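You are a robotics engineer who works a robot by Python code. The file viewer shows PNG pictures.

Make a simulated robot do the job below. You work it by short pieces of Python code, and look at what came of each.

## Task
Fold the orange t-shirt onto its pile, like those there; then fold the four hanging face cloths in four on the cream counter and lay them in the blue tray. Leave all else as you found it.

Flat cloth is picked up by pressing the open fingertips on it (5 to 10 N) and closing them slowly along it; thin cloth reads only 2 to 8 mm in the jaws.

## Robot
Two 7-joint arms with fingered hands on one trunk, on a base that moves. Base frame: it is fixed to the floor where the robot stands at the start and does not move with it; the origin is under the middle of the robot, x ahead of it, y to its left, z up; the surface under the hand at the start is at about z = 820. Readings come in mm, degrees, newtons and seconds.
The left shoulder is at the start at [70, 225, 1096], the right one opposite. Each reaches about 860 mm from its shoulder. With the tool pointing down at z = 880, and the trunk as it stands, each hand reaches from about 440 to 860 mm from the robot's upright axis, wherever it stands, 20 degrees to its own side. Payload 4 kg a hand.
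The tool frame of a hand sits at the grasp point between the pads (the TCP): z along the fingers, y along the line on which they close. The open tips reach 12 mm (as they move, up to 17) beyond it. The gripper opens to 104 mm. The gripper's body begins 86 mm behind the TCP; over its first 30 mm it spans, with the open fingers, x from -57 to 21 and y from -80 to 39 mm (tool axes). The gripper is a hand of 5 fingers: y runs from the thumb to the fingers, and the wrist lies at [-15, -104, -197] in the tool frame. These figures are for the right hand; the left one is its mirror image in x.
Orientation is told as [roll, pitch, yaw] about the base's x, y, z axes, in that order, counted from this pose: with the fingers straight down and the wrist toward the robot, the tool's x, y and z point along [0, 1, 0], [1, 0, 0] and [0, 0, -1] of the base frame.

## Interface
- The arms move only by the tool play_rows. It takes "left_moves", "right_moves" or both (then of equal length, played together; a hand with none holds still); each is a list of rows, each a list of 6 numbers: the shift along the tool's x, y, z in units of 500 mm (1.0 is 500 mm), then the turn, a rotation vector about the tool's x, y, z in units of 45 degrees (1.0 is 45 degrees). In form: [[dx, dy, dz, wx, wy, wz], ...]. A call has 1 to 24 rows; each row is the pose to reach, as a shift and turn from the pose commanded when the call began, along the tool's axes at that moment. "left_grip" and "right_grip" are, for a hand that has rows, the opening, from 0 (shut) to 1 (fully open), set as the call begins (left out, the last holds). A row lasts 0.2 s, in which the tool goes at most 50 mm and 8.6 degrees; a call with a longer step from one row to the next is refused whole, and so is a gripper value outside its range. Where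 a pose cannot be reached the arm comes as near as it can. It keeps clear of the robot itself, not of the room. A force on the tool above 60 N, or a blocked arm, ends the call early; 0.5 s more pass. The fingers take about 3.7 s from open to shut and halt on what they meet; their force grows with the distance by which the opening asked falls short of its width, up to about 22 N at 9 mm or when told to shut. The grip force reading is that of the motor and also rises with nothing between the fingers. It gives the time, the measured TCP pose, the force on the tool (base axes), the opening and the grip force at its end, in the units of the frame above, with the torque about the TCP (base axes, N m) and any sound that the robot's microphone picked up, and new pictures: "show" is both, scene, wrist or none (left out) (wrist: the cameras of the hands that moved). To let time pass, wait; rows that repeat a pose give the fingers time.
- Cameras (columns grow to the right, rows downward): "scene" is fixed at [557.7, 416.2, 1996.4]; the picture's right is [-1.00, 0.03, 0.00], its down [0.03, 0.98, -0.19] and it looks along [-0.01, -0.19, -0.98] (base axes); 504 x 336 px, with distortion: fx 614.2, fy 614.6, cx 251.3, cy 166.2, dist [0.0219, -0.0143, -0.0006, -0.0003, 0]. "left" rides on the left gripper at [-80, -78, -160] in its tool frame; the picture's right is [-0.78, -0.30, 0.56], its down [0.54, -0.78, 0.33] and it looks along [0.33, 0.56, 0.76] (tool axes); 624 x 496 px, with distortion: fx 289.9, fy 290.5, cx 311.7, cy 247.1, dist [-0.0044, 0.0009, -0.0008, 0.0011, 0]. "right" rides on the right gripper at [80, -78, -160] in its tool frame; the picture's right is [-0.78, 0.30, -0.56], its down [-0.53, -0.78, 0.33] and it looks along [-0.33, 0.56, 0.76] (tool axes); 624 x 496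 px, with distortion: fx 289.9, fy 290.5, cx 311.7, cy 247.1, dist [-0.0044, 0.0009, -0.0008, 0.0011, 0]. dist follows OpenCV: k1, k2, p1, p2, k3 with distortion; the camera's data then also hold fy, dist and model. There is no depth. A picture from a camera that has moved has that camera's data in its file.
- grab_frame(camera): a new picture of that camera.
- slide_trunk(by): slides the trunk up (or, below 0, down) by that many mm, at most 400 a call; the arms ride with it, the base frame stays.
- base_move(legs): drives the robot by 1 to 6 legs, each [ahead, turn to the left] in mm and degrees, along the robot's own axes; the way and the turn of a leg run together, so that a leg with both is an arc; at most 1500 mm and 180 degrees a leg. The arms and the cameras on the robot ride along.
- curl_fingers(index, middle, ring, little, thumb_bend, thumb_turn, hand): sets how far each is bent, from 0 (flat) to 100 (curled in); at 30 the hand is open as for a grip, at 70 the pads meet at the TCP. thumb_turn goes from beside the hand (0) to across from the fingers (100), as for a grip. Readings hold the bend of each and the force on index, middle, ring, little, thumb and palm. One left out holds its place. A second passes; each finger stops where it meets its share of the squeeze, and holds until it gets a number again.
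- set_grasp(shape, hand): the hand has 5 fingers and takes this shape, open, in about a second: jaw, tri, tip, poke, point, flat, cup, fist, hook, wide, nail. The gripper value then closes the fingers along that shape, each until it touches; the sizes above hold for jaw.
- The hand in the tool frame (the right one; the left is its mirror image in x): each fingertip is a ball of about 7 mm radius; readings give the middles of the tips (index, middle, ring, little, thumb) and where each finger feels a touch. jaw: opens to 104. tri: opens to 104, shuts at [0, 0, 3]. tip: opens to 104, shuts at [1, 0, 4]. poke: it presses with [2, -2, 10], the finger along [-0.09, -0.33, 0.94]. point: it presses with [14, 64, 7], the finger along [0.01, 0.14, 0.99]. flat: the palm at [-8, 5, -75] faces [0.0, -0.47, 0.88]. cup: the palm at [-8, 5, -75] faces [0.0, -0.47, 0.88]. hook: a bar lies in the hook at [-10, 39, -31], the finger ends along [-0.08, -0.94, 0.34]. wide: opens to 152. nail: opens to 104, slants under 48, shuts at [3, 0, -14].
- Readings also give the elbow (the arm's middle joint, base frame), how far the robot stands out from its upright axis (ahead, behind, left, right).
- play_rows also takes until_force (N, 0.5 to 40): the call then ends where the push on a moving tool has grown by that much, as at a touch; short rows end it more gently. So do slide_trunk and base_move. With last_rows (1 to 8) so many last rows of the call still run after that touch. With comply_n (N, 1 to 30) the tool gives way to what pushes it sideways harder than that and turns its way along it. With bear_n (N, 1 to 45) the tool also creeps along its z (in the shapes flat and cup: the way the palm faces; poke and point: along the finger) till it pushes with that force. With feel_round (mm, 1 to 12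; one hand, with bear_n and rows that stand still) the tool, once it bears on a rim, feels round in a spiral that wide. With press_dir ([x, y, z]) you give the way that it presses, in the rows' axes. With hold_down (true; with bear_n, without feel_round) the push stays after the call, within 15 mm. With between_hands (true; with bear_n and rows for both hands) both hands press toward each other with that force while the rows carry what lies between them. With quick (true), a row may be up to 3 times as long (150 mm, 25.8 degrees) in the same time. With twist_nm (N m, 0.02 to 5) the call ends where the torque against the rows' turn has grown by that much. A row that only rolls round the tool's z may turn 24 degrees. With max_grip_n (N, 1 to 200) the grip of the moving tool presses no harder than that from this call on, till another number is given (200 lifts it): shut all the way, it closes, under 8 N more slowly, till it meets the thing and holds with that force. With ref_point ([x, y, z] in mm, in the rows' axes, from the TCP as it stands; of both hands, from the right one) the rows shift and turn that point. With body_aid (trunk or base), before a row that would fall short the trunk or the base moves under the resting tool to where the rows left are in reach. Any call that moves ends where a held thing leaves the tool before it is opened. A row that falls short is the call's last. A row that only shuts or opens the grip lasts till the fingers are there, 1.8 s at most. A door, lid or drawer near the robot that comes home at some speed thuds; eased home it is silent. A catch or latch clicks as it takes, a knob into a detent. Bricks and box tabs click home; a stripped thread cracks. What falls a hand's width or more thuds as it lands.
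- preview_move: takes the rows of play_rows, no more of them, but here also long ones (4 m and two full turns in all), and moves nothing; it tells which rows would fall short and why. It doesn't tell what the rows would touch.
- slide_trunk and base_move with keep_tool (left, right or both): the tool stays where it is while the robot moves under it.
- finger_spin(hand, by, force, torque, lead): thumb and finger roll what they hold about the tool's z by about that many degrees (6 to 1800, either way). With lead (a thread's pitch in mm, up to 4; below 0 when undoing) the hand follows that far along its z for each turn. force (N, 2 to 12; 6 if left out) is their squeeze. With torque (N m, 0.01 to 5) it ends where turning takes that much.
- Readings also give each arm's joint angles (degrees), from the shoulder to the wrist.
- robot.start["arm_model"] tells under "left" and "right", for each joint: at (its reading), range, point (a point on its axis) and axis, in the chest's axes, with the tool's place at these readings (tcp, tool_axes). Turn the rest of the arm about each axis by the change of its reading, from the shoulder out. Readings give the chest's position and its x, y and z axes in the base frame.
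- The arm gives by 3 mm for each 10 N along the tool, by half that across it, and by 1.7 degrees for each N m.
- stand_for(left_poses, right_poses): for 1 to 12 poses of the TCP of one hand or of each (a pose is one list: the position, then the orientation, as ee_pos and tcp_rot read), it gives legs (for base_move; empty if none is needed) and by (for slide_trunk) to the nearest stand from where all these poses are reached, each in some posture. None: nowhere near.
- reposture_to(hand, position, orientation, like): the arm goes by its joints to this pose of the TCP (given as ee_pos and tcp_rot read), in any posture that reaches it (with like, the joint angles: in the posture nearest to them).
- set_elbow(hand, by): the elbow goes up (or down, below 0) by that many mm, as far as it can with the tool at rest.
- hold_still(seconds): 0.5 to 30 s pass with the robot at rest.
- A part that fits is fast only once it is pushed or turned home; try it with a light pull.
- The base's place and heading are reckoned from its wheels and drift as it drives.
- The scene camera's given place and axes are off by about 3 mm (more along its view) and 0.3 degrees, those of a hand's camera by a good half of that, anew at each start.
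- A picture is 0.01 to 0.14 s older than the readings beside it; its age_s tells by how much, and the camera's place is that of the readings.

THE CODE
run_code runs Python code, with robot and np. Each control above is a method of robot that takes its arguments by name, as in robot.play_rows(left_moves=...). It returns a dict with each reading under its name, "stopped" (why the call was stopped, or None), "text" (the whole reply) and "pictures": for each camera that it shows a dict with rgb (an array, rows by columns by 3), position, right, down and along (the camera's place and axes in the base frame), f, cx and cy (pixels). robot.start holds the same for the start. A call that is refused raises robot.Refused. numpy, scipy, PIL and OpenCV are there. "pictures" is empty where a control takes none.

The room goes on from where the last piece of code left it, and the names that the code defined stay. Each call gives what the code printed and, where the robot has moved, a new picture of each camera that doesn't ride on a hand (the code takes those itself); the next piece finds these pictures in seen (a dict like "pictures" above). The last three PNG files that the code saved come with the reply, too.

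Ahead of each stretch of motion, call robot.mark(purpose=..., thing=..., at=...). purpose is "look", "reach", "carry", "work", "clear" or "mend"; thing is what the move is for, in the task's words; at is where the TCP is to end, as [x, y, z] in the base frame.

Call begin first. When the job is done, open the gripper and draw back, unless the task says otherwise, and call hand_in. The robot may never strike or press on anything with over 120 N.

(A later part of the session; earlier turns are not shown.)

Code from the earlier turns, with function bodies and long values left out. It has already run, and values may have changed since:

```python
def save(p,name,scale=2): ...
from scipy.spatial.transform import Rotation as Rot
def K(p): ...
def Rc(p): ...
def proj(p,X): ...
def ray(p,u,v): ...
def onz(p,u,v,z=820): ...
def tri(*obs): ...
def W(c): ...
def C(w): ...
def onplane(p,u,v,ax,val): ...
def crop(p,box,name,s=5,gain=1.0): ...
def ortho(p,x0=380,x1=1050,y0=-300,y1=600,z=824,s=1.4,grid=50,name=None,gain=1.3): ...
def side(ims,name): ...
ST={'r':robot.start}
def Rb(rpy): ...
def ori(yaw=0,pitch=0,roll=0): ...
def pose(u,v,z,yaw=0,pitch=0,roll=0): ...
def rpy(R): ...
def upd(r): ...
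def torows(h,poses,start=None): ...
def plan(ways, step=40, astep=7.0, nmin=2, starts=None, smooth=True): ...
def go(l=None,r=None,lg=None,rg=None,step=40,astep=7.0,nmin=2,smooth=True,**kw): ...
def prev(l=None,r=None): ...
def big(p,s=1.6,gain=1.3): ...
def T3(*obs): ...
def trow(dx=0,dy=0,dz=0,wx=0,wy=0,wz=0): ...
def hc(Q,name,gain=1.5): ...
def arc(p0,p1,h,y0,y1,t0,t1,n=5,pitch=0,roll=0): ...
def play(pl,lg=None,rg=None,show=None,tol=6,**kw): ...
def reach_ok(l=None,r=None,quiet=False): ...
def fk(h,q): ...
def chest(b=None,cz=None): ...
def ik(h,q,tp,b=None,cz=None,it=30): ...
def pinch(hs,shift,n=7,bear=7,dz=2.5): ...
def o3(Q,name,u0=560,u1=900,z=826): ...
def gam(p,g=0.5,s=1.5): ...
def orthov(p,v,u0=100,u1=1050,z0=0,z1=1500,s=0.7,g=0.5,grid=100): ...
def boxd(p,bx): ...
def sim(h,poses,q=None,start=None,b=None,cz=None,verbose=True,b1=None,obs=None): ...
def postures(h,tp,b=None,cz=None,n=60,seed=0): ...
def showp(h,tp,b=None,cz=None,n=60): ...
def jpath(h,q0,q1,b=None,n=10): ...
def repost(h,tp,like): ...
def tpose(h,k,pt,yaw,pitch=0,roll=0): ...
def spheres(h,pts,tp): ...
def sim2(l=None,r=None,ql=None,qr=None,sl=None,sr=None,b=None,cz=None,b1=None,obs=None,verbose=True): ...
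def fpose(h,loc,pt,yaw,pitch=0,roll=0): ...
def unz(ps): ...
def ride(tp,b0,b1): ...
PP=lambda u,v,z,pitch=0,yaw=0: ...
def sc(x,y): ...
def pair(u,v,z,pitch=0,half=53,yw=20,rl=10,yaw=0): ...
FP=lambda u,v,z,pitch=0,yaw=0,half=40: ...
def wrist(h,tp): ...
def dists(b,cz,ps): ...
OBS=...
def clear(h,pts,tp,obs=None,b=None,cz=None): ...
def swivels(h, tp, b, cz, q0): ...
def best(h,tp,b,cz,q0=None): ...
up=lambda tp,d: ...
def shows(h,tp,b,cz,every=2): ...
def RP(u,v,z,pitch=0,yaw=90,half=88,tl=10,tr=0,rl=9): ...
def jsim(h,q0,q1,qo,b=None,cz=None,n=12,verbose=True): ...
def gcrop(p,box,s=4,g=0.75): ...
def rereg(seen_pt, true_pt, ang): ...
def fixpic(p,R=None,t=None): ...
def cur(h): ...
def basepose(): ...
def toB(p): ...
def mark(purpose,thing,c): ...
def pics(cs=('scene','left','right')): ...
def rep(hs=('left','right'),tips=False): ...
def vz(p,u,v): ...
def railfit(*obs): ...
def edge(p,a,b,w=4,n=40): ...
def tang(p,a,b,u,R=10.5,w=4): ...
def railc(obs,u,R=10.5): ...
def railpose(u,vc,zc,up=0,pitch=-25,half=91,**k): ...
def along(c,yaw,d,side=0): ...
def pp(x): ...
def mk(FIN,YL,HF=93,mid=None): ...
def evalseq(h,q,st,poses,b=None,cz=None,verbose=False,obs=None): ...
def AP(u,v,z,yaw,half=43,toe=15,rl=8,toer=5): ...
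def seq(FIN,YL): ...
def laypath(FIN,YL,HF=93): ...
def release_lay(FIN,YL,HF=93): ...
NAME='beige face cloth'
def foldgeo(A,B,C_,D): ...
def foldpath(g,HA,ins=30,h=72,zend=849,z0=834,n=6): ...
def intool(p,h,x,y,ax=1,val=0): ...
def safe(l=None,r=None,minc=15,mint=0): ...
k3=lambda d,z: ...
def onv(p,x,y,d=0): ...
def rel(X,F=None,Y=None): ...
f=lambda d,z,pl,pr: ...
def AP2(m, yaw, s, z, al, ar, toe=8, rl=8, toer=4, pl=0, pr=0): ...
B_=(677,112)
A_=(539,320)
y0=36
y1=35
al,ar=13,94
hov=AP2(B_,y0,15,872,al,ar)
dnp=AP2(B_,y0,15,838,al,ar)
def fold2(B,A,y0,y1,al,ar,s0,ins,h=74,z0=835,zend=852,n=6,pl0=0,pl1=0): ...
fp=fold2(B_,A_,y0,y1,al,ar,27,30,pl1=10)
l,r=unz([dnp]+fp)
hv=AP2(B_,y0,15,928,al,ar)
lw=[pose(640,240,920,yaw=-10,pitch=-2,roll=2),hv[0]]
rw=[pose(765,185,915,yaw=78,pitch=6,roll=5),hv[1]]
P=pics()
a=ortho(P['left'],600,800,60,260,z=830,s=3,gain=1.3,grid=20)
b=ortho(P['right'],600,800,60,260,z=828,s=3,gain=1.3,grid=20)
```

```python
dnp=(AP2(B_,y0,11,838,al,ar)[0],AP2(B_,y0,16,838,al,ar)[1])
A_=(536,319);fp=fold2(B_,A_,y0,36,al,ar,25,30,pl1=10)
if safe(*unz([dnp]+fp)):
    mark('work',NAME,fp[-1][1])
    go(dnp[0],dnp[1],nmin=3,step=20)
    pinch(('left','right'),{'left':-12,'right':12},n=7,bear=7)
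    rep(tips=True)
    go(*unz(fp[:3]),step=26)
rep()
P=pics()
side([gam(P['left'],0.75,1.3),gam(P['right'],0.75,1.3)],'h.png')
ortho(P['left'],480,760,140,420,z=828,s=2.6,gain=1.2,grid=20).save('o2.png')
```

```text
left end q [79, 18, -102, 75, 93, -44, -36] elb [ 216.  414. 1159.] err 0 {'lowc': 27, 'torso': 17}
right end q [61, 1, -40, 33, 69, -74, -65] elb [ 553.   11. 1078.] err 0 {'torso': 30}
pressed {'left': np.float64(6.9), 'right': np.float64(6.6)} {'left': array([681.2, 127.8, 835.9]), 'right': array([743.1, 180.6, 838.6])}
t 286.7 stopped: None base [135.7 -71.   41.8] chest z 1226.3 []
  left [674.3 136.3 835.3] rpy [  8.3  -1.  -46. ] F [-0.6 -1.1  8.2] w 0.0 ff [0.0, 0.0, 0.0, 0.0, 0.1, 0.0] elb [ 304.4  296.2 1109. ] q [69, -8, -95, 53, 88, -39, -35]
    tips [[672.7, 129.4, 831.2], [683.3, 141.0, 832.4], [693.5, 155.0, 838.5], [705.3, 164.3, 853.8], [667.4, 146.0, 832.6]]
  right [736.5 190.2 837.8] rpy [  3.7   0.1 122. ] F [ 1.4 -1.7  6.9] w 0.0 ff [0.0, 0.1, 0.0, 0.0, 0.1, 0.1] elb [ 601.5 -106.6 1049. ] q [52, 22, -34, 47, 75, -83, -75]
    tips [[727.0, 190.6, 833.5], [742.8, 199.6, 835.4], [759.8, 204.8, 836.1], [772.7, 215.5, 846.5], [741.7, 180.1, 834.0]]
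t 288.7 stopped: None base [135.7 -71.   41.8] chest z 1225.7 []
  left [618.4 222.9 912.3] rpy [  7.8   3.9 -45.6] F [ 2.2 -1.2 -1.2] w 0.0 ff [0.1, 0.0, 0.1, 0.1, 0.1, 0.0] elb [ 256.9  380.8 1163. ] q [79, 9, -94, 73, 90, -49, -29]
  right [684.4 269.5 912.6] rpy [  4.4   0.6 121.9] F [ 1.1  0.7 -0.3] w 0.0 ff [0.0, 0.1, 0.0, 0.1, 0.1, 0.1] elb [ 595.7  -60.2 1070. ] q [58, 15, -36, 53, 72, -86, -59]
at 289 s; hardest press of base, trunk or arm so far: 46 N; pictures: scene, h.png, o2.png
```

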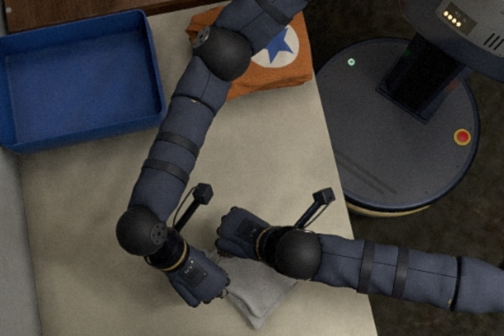

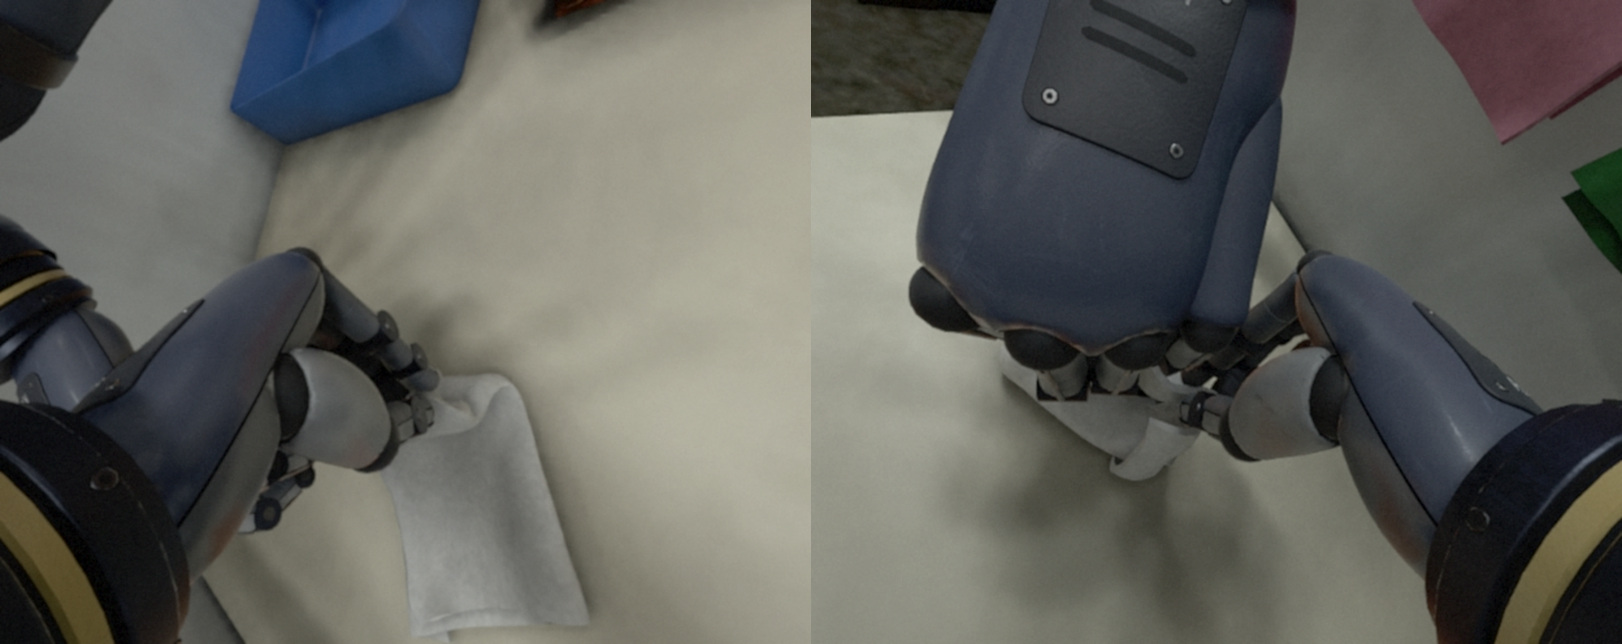

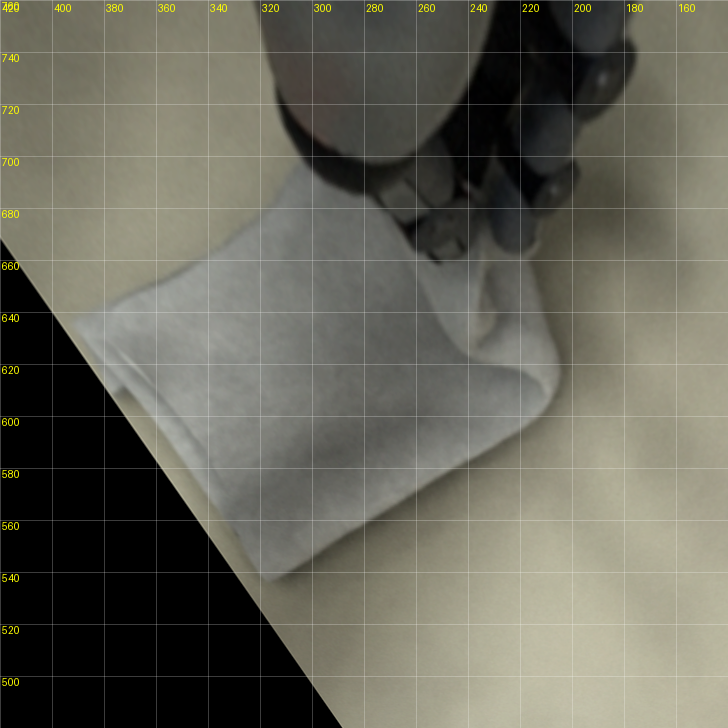

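```python
f=lambda s,z,d=-12,pl=5:AP2(along(A_,36,d),36,s,z,al,ar,pl=pl)
w=[f(-85,985,-4),f(-35,1085)]
sim2(*unz(w))
if safe(*unz(w)):
    mark('mend',NAME,w[-1][1])
    go(*unz(w),step=30)
rep()
P=pics()
side([gam(P['left'],0.75,1.3),gam(P['right'],0.75,1.3)],'h.png')
```

```text
gap 22
    l [593. 256. 985.] err 0 q [86, 17, -90, 81, 94, -55, -28] elb [ 227.  413. 1201.] {}
    r [659. 303. 985.] err 0 q [64, 12, -36, 56, 71, -90, -51] elb [ 598.  -34. 1097.] {}
gap 22
    l [ 557.  291. 1085.] err 0 q [94, 24, -85, 86, 101, -64, -29] elb [ 189.  436. 1249.] {}
    r [ 623.  339. 1085.] err 0 q [74, 6, -36, 54, 72, -95, -42] elb [ 592.    6. 1152.] {}
left end q [94, 24, -85, 86, 101, -64, -29] elb [ 189.  436. 1249.] err 0 {}
right end q [74, 6, -36, 54, 72, -95, -42] elb [ 592.    6. 1152.] err 0 {}
t 291.0 stopped: None base [135.6 -70.9  41.8] chest z 1224.7 []
  left [ 557.9  290.9 1084.6] rpy [  7.9   3.8 -45.5] F [ 0.5 -0.3  0.1] w 0.0 ff [0.0, 0.1, 0.0, 0.0, 0.0, 0.0] elb [ 189.3  435.2 1249. ] q [94, 24, -85, 86, 102, -64, -30]
  right [ 622.8  337.3 1085.3] rpy [  4.1   0.2 121.9] F [ 0.8  1.3 -0.9] w 0.0 ff [0.0, 0.0, 0.1, 0.0, 0.0, 0.0] elb [ 589.1    5.9 1151. ] q [74, 6, -35, 54, 71, -95, -42]
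at 292 s; hardest press of base, trunk or arm so far: 46 N; pictures: scene, h.png
```

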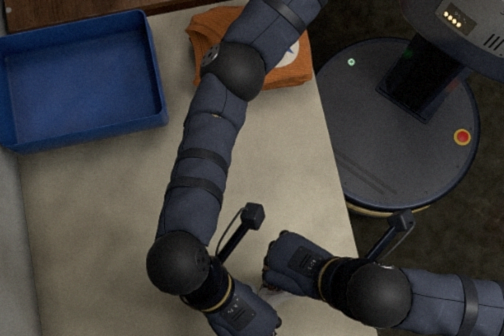

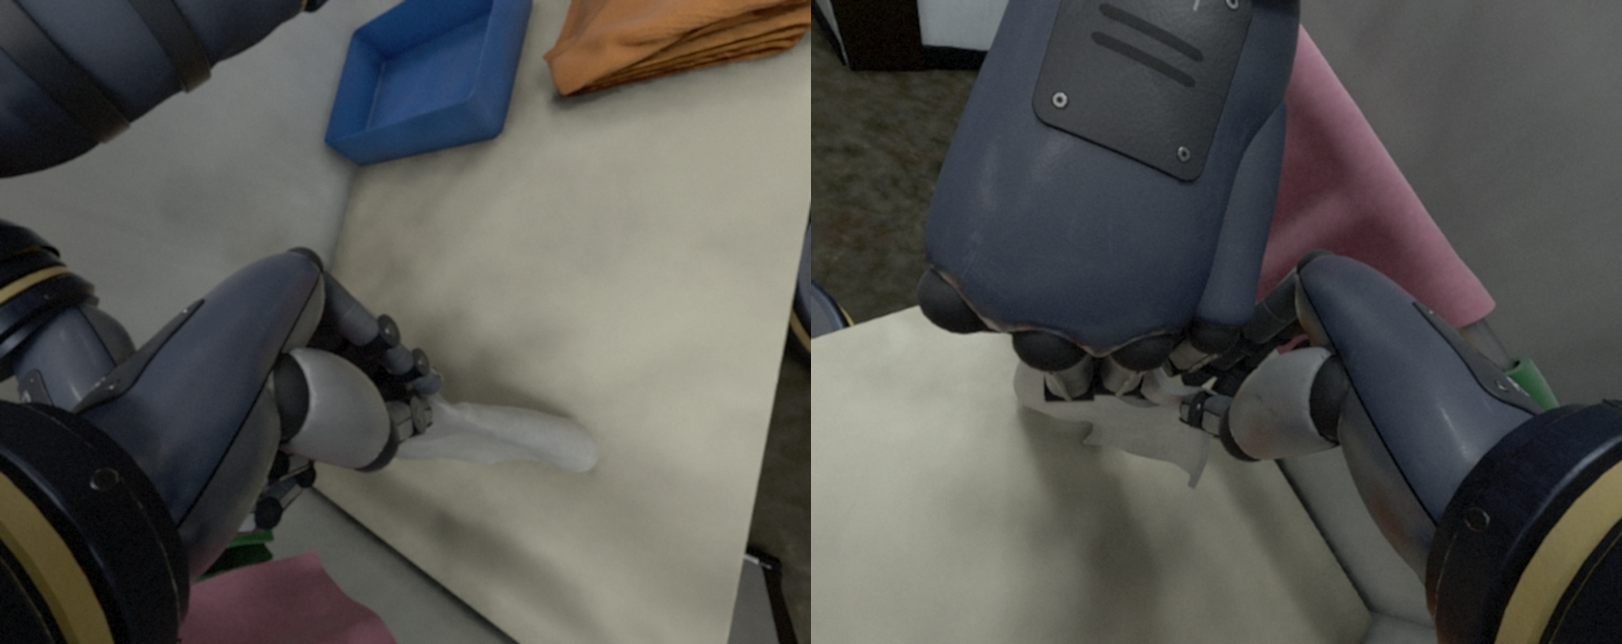

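```python
a=gcrop(P['left'],(290,280,480,400),s=4,g=0.7);b=gcrop(P['right'],(140,260,330,400),s=4,g=0.6);side([a,b],'c.png')
def relA(X): return rel(X,along(A_,36,-12),36)
print('hands',relA(cur('left')[0]),relA(cur('right')[0]),'cams',relA(C(P['left']['position'])),relA(C(P['right']['position'])))
for z in (845,860,880): print(z,'L tip',relA(onplane(P['left'],458,348,2,z)),'R a',relA(onplane(P['right'],210,340,2,z)),'R b',relA(onplane(P['right'],158,300,2,z)),'R c',relA(onplane(P['right'],208,327,2,z)))
for z in (950,1000,1040): print(z,'R d',relA(onplane(P['right'],294,375,2,z)),relA(onplane(P['right'],286,360,2,z)))
```

```text
hands [  13.2  -35.6 1084.6] [  93.   -36.2 1085.3] cams [ -97.4   16.3 1236.3] [  17.8 -108.3 1251.2]
845 L tip [  4.   10.8 845. ] R a [ 82.8 -37.1 845. ] R b [  3.3 -14.4 845. ] R c [ 73.7 -22.9 845. ]
860 L tip [  0.1  11.  860. ] R a [ 80.4 -39.7 860. ] R b [  3.8 -17.9 860. ] R c [ 71.6 -26.1 860. ]
880 L tip [ -5.1  11.3 880. ] R a [ 77.2 -43.2 880. ] R b [  4.6 -22.5 880. ] R c [ 68.9 -30.3 880. ]
950 R d [162.4 -59.  950. ] [148.8 -47.7 950. ]
1000 R d [ 138.4  -67.2 1000. ] [ 127.1  -57.7 1000. ]
1040 R d [ 119.2  -73.7 1040. ] [ 109.7  -65.8 1040. ]
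at 292 s; hardest press of base, trunk or arm so far: 46 N; pictures: c.png
```

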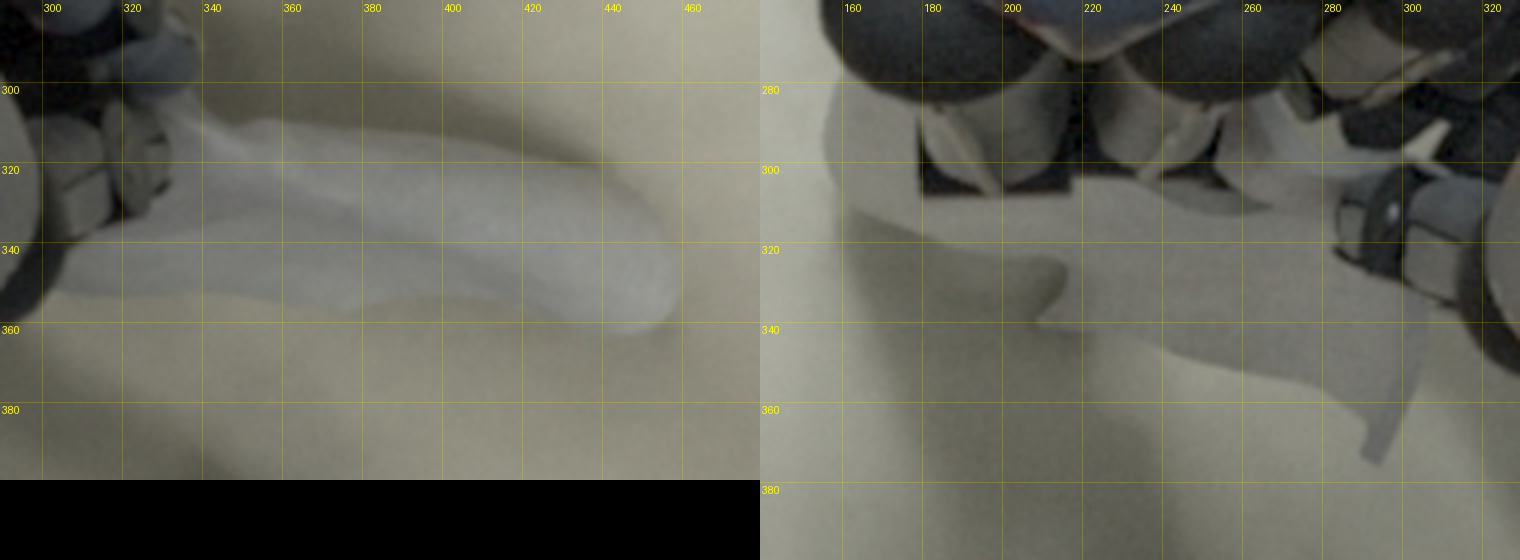

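```python
f=lambda s,z,pl=0,pr=0,d=-32:AP2(along(A_,36,d),36,s,z,al,ar,pl=pl,pr=pr)
w=[f(-150,1088,0,0,-22),f(-245,1078,-12,5),f(-222,1052,-15,8),f(-170,1020,-15,10),f(-110,955,-12,10),f(-58,890,-6,10),f(-32,846,0,10)]
sim2(*unz(w))
if safe(*unz(w)):
    mark('mend',NAME,w[-1][1])
    go(*unz(w),step=28)
rep()
P=pics()
side([gam(P['left'],0.75,1.3),gam(P['right'],0.75,1.3)],'h.png')
ortho(P['scene'],460,820,40,420,z=828,s=2.4,name='o.png',grid=20)
```

```text
gap 21
    l [ 617.  192. 1088.] err 0 q [94, 11, -85, 81, 98, -58, -21] elb [ 253.  393. 1249.] {}
    r [ 682.  240. 1088.] err 0 q [69, 19, -30, 66, 77, -103, -44] elb [ 627.  -65. 1128.] {}
gap 23
    l [ 665.  110. 1078.] err 0 q [89, 3, -84, 78, 94, -45, -19] elb [ 287.  361. 1219.] {}
    r [ 730.  157. 1078.] err 0 q [67, 28, -29, 69, 78, -109, -49] elb [ 644. -118. 1125.] {}
gap 27
    l [ 651.  128. 1052.] err 1 q [84, 8, -84, 82, 93, -41, -22] elb [ 265.  382. 1194.] {}
    r [ 717.  176. 1052.] err 0 q [65, 26, -32, 70, 75, -107, -48] elb [ 638. -106. 1115.] {}
gap 27
    l [ 621.  170. 1020.] err 1 q [80, 16, -85, 88, 94, -40, -27] elb [ 227.  410. 1173.] {}
    r [ 686.  218. 1020.] err 0 q [64, 21, -36, 69, 71, -103, -46] elb [ 623.  -78. 1103.] {}
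gap 26
    l [585. 219. 955.] err 0 q [75, 23, -87, 89, 95, -39, -35] elb [ 187.  427. 1144.] {}
    r [651. 266. 955.] err 0 q [60, 14, -40, 64, 66, -94, -46] elb [ 599.  -51. 1079.] {}
gap 25
    l [555. 261. 890.] err 0 q [71, 27, -90, 87, 93, -39, -40] elb [ 165.  432. 1128.] {'lowc': 33}
    r [620. 309. 890.] err 0 q [58, 7, -43, 55, 62, -85, -49] elb [ 570.  -21. 1063.] {}
gap 24
    l [539. 282. 846.] err 0 q [70, 26, -94, 84, 90, -40, -39] elb [ 165.  430. 1121.] {'lowc': 30}
    r [605. 330. 846.] err 0 q [57, 2, -45, 46, 61, -79, -53] elb [ 550.    0. 1059.] {'torso': 30}
left end q [70, 26, -94, 84, 90, -40, -39] elb [ 165.  430. 1121.] err 0 {'lowc': 30}
right end q [57, 2, -44, 46, 61, -79, -53] elb [ 550.    0. 1059.] err 0 {'torso': 30}
t 297.1 stopped: None base [135.7 -71.   41.8] chest z 1225.7 []
  left [539.1 281.6 846.1] rpy [  7.7  -1.2 -45.9] F [0.2 1.9 2.7] w 0.0 ff [0.0, 0.0, 0.0, 0.0, 0.0, 0.0] elb [ 165.2  428.3 1120. ] q [70, 26, -93, 84, 90, -40, -40]
  right [605.7 331.3 846. ] rpy [  3.6  10.  122.6] F [-0.4  0.2  1.1] w 0.0 ff [0.0, 0.1, 0.1, 0.0, 0.1, 0.1] elb [ 557.5   -2.3 1071. ] q [60, 4, -52, 45, 68, -76, -52]
at 297 s; hardest press of base, trunk or arm so far: 46 N; pictures: scene, h.png, o.png
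```

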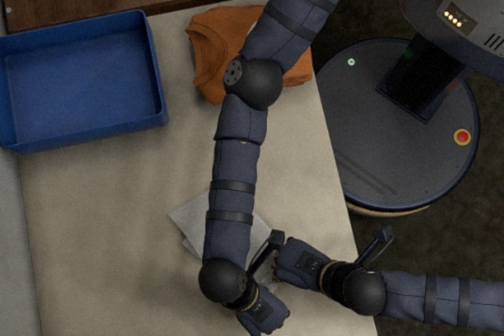

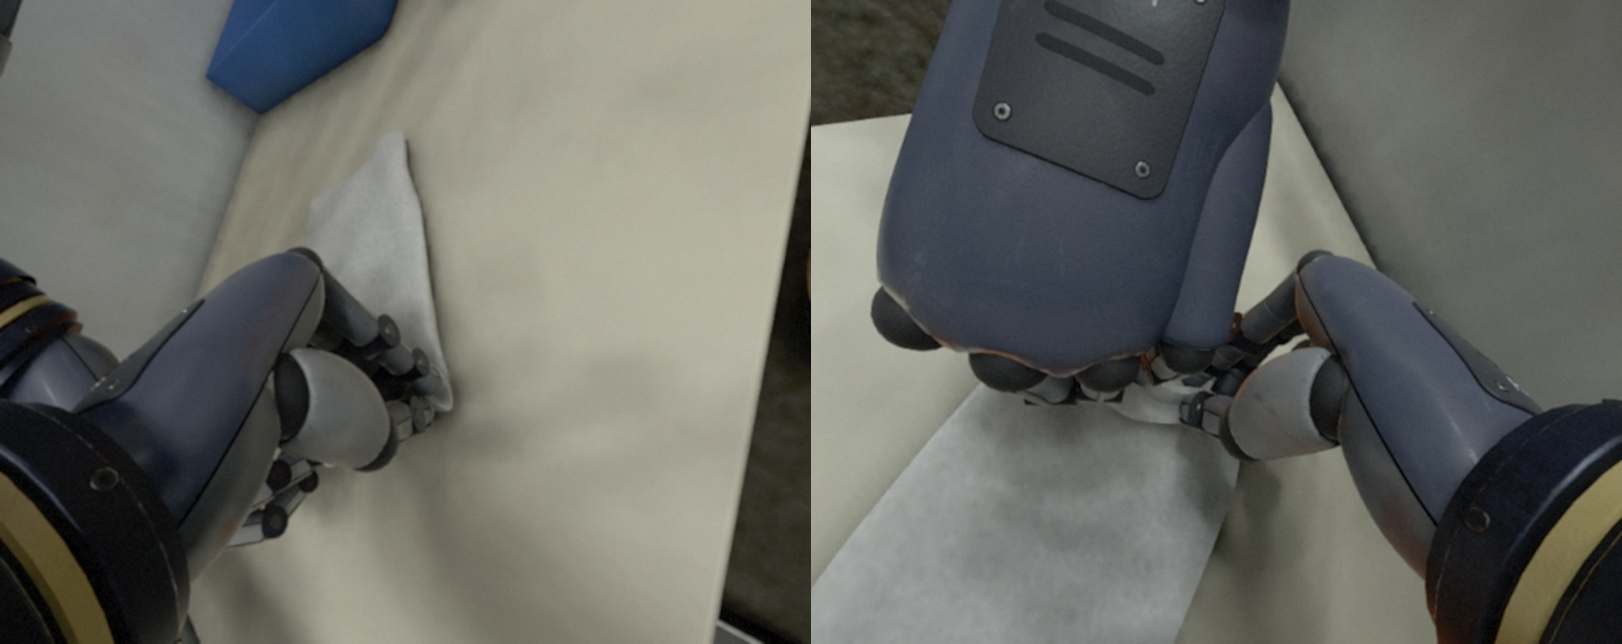

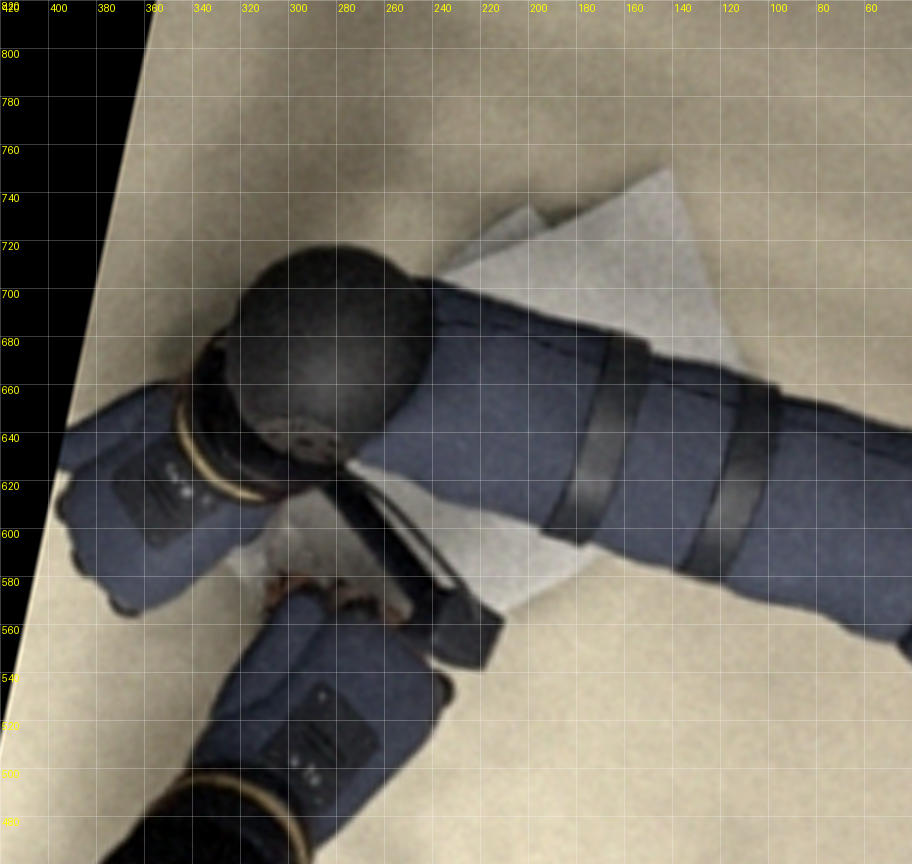

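```python
L=P['left']
for pt in ((311,102),(299,101),(325,160),(335,250),(346,305)):
    print(pt,np.round(onplane(L,*pt,2,827)),np.round(onplane(L,*pt,2,834)))
a=ortho(P['left'],500,780,60,340,z=828,s=2.5,gain=1.2,grid=20);b=gcrop(L,(220,80,380,330),s=2.8,g=0.8);side([a,b],'o2.png')
```

```text
(311, 102) [638.  97. 827.] [628. 104. 834.]
(299, 101) [659.  90. 827.] [649.  98. 834.]
(325, 160) [593. 165. 827.] [585. 169. 834.]
(335, 250) [553. 242. 827.] [547. 244. 834.]
(346, 305) [530. 279. 827.] [525. 278. 834.]
at 297 s; hardest press of base, trunk or arm so far: 46 N; pictures: o2.png
```

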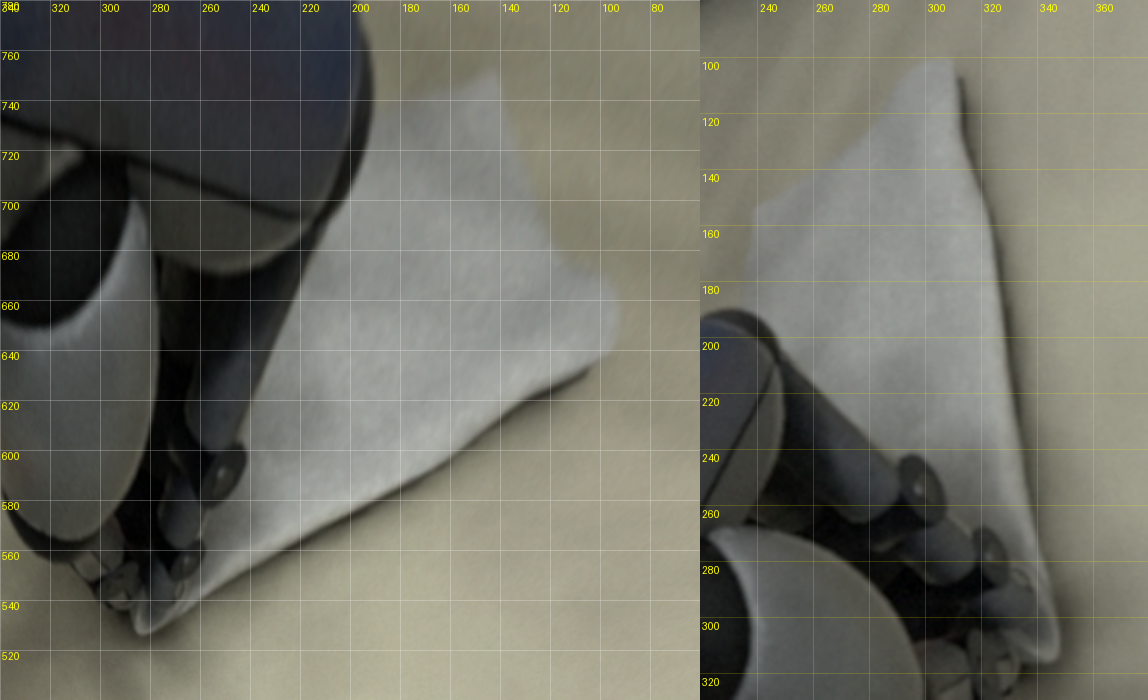

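```python
p0=np.array(along(cur('left')[0][:2],36,-al));p1=np.array(along((623,138),24,-al))
fp=[]
for t in np.linspace(0,1,7)[1:]:
    s=(1-np.cos(np.pi*t))/2
    fp.append(AP2(p0*(1-s)+p1*s,36-11*s,0,846+6*s+66*np.sin(np.pi*t),al,ar,toe=8+6*s,pl=0,pr=10-14*s))
if safe(*unz(fp)):
    mark('work',NAME,fp[-1][1])
    go(*unz(fp[:4]),step=26)
rep()
P=pics()
side([gam(P['left'],0.75,1.3),gam(P['right'],0.75,1.3)],'h.png')
ortho(P['left'],500,780,60,340,z=828,s=2.5,gain=1.2,grid=20).save('o2.png')
```

```text
left end q [71, 3, -95, 72, 85, -40, -30] elb [ 271.  349. 1115.] err 0 {'lowc': 31}
right end q [41, 33, -36, 74, 80, -73, -53] elb [ 599. -189. 1022.] err 0 {}
t 299.3 stopped: None base [135.7 -71.   41.8] chest z 1226.4 []
  left [601.7 173.9 906.8] rpy [  8.1  -1.8 -50.1] F [-1.3  0.8  1.9] w 0.0 ff [0.0, 0.0, 0.0, 0.1, 0.0, 0.0] elb [ 244.7  385.6 1144. ] q [76, 11, -92, 81, 86, -44, -27]
  right [673.8 212.1 908.2] rpy [  4.3   0.1 114.1] F [ 1.   0.7 -0.5] w 0.0 ff [0.1, 0.0, 0.0, 0.0, 0.0, 0.1] elb [ 610.9 -146.7 1049. ] q [50, 29, -40, 75, 78, -80, -45]
at 299 s; hardest press of base, trunk or arm so far: 46 N; pictures: scene, h.png, o2.png
```

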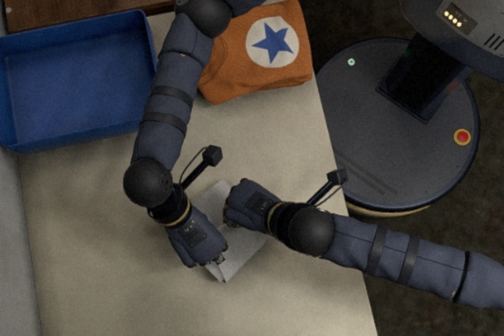

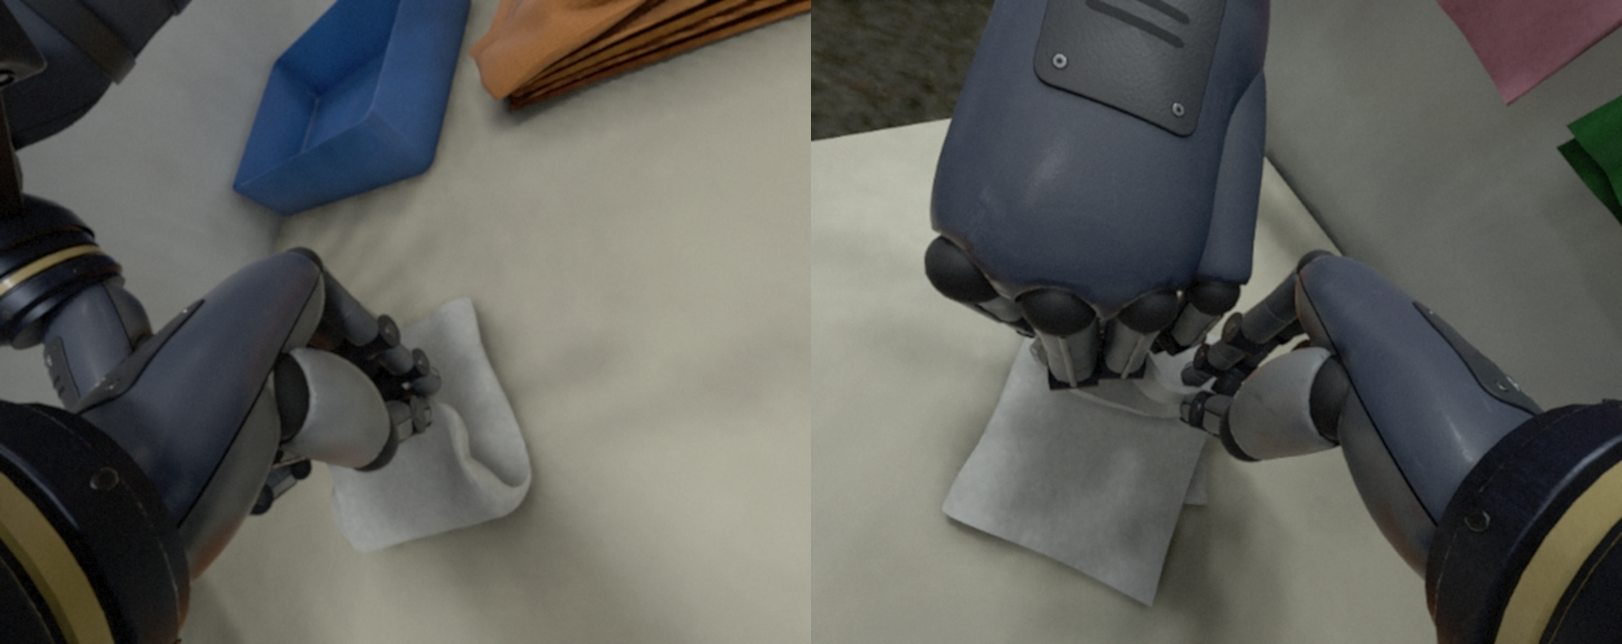

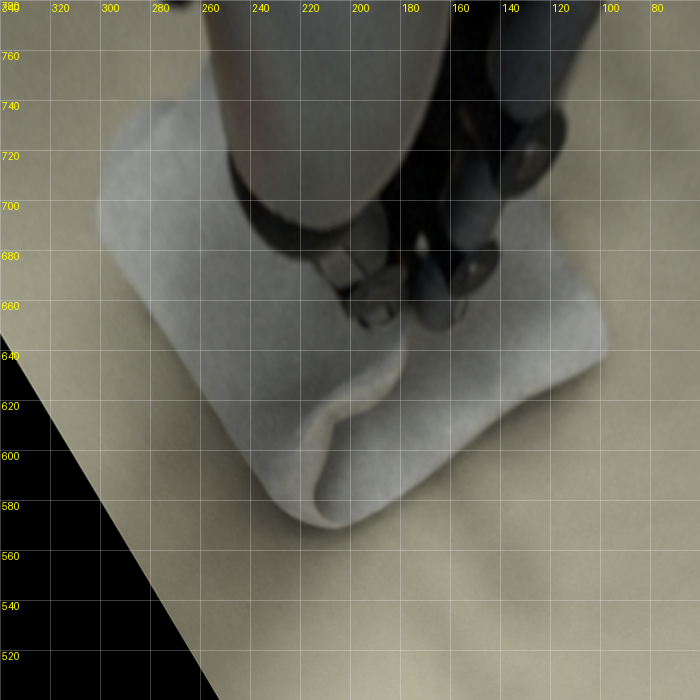

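```python
go(*unz(fp[4:]),step=22)
rep()
P=pics()
side([gam(P['left'],0.75,1.3),gam(P['right'],0.75,1.3)],'h.png')
side([ortho(P['left'],540,800,60,320,z=832,s=2.5,gain=1.2,grid=20),ortho(P['scene'],540,800,60,320,z=832,s=2.5,gain=1.2,grid=20)],'o2.png')
```

```text
t 301.5 stopped: None base [135.6 -70.9  41.8] chest z 1226.1 []
  left [623.3 139.  852.9] rpy [  8.   -1.8 -51.1] F [-0.3  1.2  0.1] w 0.0 ff [0.0, 0.0, 0.0, 0.0, 0.0, 0.0] elb [ 270.   348.1 1114. ] q [70, 3, -95, 71, 85, -40, -31]
  right [697.  172.3 851.6] rpy [  3.5  -3.8 110.7] F [ 0.6 -0.   0.6] w 0.0 ff [0.0, 0.0, 0.0, 0.1, 0.0, 0.0] elb [ 598.  -189.9 1024. ] q [41, 34, -36, 74, 81, -72, -53]
at 302 s; hardest press of base, trunk or arm so far: 46 N; pictures: scene, h.png, o2.png
```

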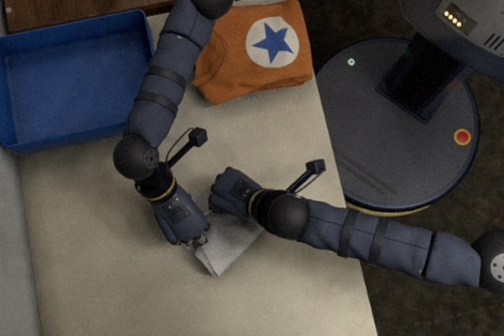

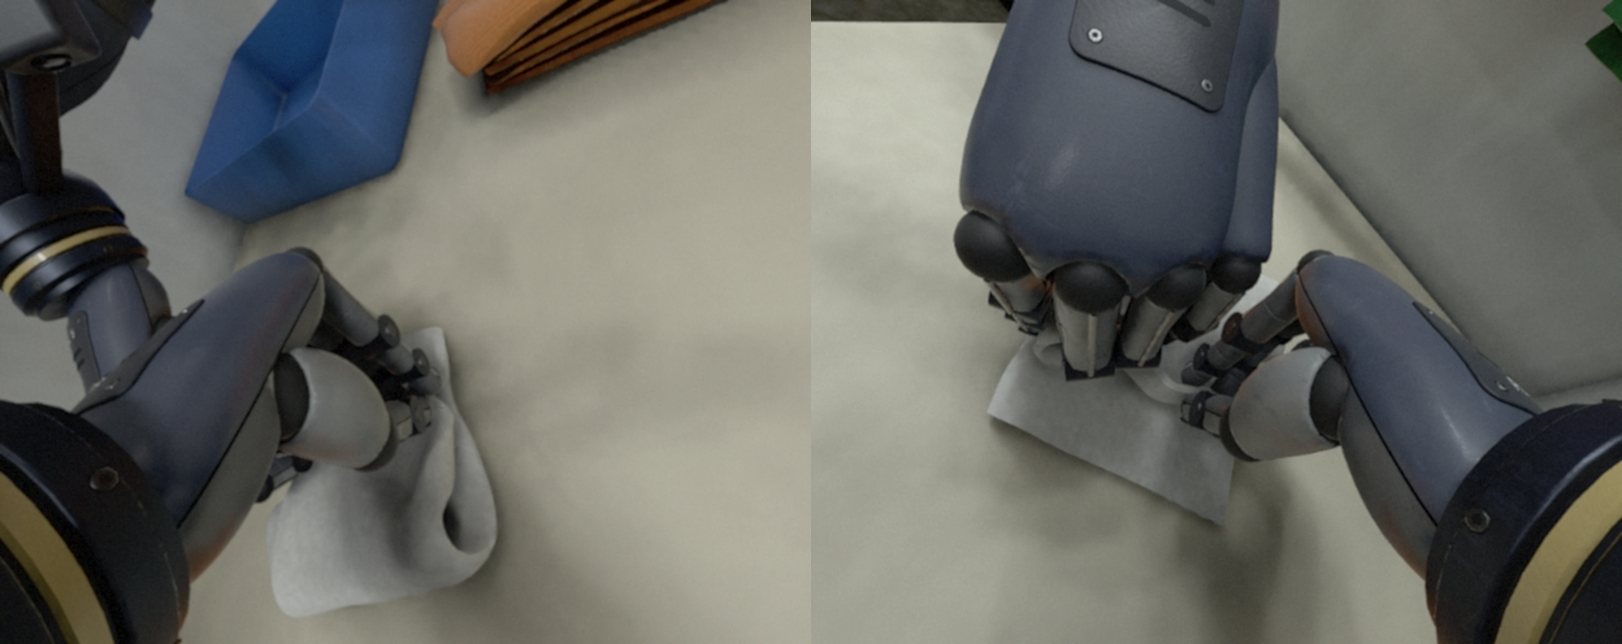

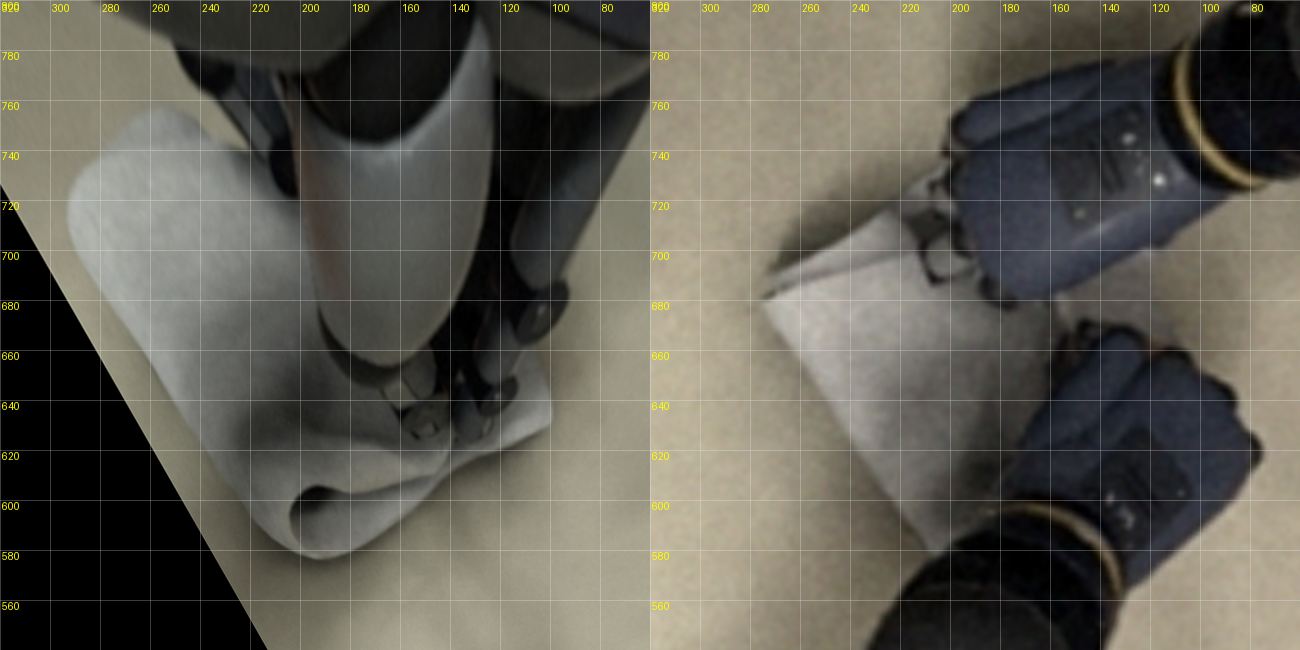

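```python
f=lambda s,z:AP2(p1,25,s,z,al,ar,toe=14,pl=0,pr=-4)
rl_=[f(-14,853)];br=[f(-34,853),f(-36,895)]
if safe(*unz(rl_+br)):
    mark('clear',NAME,br[-1][1])
    go(*unz(rl_),lg=0.27,rg=0.27,nmin=6)
    go(*unz(br),step=18)
    if not ST['ok'] and 'held thing' in str(ST['r']['stopped']): go(*unz(br[-1:]),step=18)
rep()
P=pics()
side([gam(P['left'],0.75,1.3),gam(P['right'],0.75,1.3)],'h.png')
side([ortho(P['left'],540,800,60,320,z=835,s=2.5,gain=1.2,grid=20),ortho(P['scene'],540,800,60,320,z=835,s=2.5,gain=1.2,grid=20)],'o2.png')
```

```text
left end q [74, -1, -94, 72, 84, -43, -24] elb [ 292.  335. 1136.] err 0 {'torso': 28}
right end q [42, 39, -33, 79, 84, -77, -51] elb [ 611. -216. 1041.] err 0 {}
t 304.7 stopped: None base [135.7 -71.   41.8] chest z 1226.8 []
  left [638.8 105.6 895.1] rpy [  7.6  -2.  -51.1] F [-0.7  0.8  0.7] w 26.9 ff [0.0, 0.0, 0.0, 0.0, 0.0, 0.1] elb [ 288.8  331.5 1125. ] q [72, -1, -90, 71, 82, -45, -26]
  right [711.6 140.  894.9] rpy [  4.2  -3.7 110.7] F [ 1.4  0.3 -1.4] w 28.6 ff [0.1, 0.0, 0.0, 0.0, 0.0, 0.0] elb [ 608.7 -214.9 1041. ] q [42, 39, -33, 78, 84, -77, -51]
at 305 s; hardest press of base, trunk or arm so far: 46 N; pictures: scene, h.png, o2.png
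```

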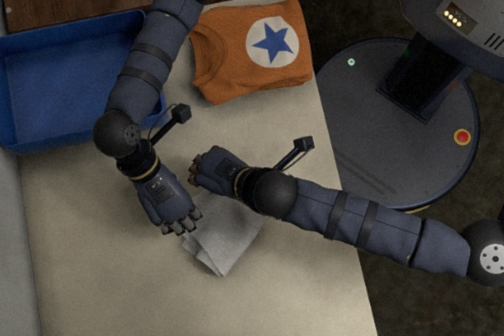

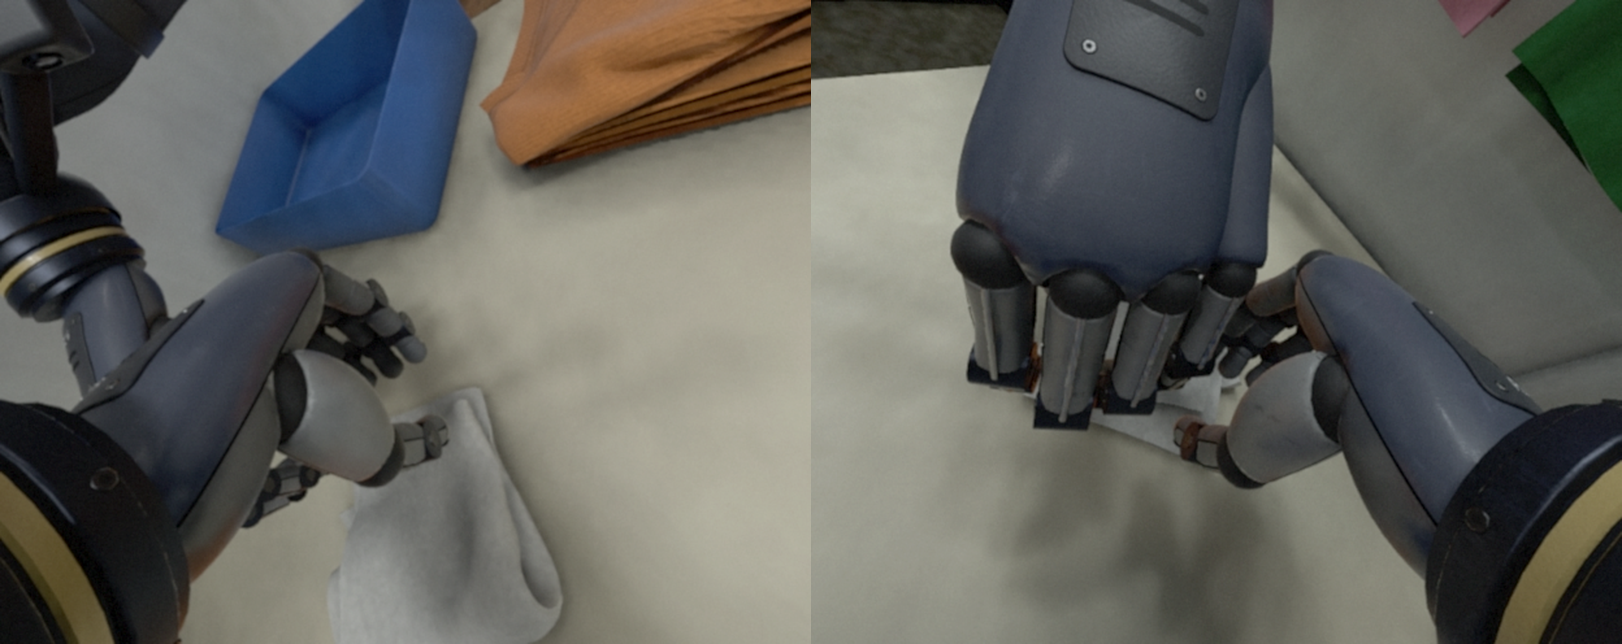

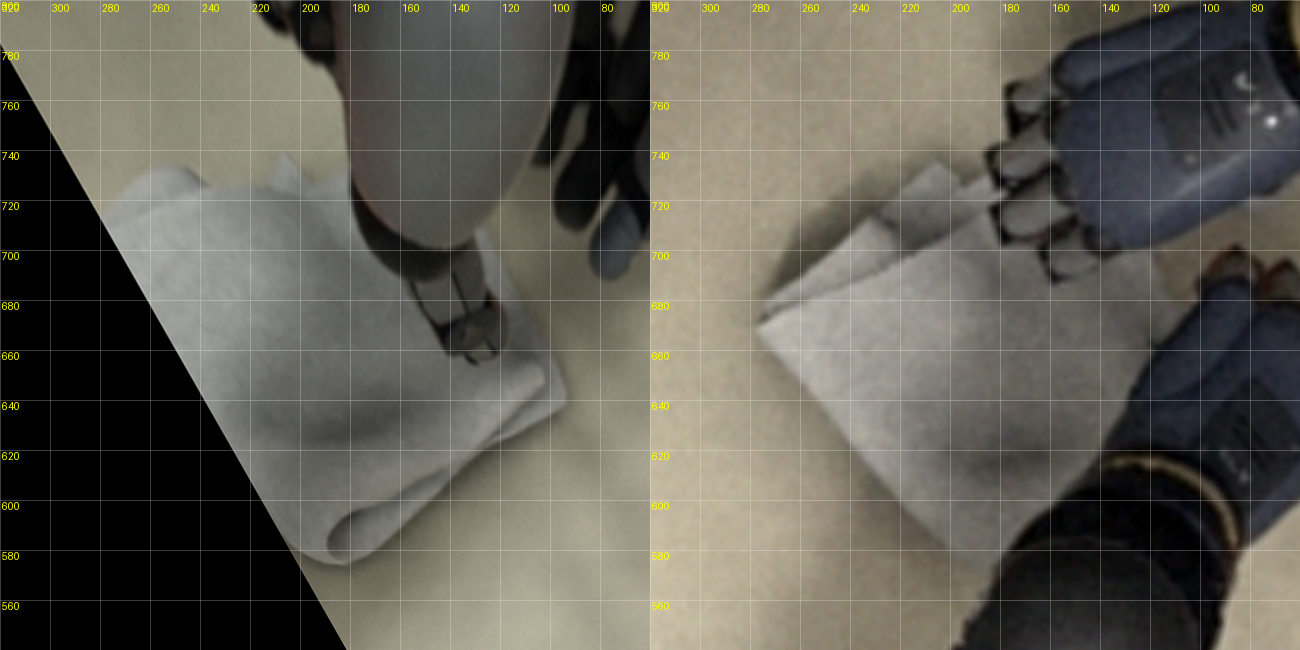

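```python
def edgepinch(m,yaw,din=35,h0=24.5,zf=837,n=7,dzt=8.5,roll=1.5):
    out=[]
    for h in np.r_[np.linspace(h0,8.5,n+1),8.5,8.5,8.5]:
        th=np.arcsin(dzt/(2*h));a=din-h*np.cos(th)-3.5*np.sin(th);z=zf-h*np.sin(th)+3.5*np.cos(th)
        out.append(pose(*along(m,yaw,a),z,yaw=yaw,pitch=-np.degrees(th),roll=roll))
    return out
m=(606,144);yp=34
ep=edgepinch(m,yp);print([pp(x) for x in ep[::7]])
hv=(ep[0][0]+[0,0,38],ep[0][1])
rw=[pose(665,150,900,yaw=60,pitch=0),hv]
lift=[pose(*along(m,yp,40),900,yaw=yp,pitch=-35),pose(*along(m,yp,60),985,yaw=25,pitch=-45)]
tray=[pose(790,20,1060,yaw=12,pitch=-45),pose(930,-135,1055,yaw=0,pitch=-45),pose(965,-135,960,yaw=0,pitch=-38),pose(925,-135,900,yaw=0,pitch=-32),pose(880,-135,853,yaw=0,pitch=-25)]
OBS['pile']=((418,-235,821),(655,-35,900))
OBS['tray']=((715,-245,821),(722,-26,918));OBS['trayL']=((715,-32,821),(1018,-26,918));OBS['trayR']=((715,-245,821),(1018,-238,918))
o,Q=evalseq('right',ST['r']['right_joint angles'],cur('right'),rw+[ep[0],ep[-1]]+lift+tray,verbose=True)
```

```text
[([615.0, 150.0, 836.0], [2.0, -10.0, 34.0]), ([627.0, 158.0, 836.0], [2.0, -30.0, 34.0])]
   r [665. 150. 900.] (0, 34, 52, 'fan') [31, 39, -36, 110, 36, -75, 24] [ 582. -242. 1009.]
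   r [615. 150. 874.] (0, 23, -2, 'pile') [18, 30, -40, 121, -2, -83, 55] [ 517. -239.  953.]
   r [615. 150. 836.] (0, 25, -6, 'pile') [15, 30, -41, 116, -5, -77, 57] [ 507. -247.  948.]
   r [627. 158. 836.] (0, 28, -11, 'pile') [7, 30, -44, 114, -33, -61, 70] [ 477. -274.  938.]
   r [639. 166. 900.] (1, 24, -8, 'pile') [10, 30, -43, 120, -33, -67, 65] [ 490. -262.  942.]
   r [656. 178. 985.] (0, 22, -21, 'pile') [16, 23, -43, 122, -44, -77, 62] [ 490. -213.  934.]
   r [ 790.   20. 1060.] (1, 14, -18, 'pile') [12, 45, -17, 130, -21, -78, 61] [ 542. -320. 1000.]
   r [ 930. -135. 1055.] (1, 15, 24, 'fan') [-3, 59, 6, 111, -11, -61, 70] [ 537. -396. 1060.]
   r [ 965. -135.  960.] (0, 35, 9, 'fan') [4, 54, -3, 96, -12, -52, 71] [ 542. -369. 1035.]
   r [ 925. -135.  900.] (1, 46, 15, 'fan') [-2, 52, -3, 98, -11, -53, 73] [ 520. -377. 1022.]
   r [ 880. -135.  853.] (0, 43, 13, 'tray') [-7, 51, -4, 101, -8, -56, 73] [ 502. -387. 1016.]
at 305 s; hardest press of base, trunk or arm so far: 46 N; pictures: none, as the robot has not moved
```

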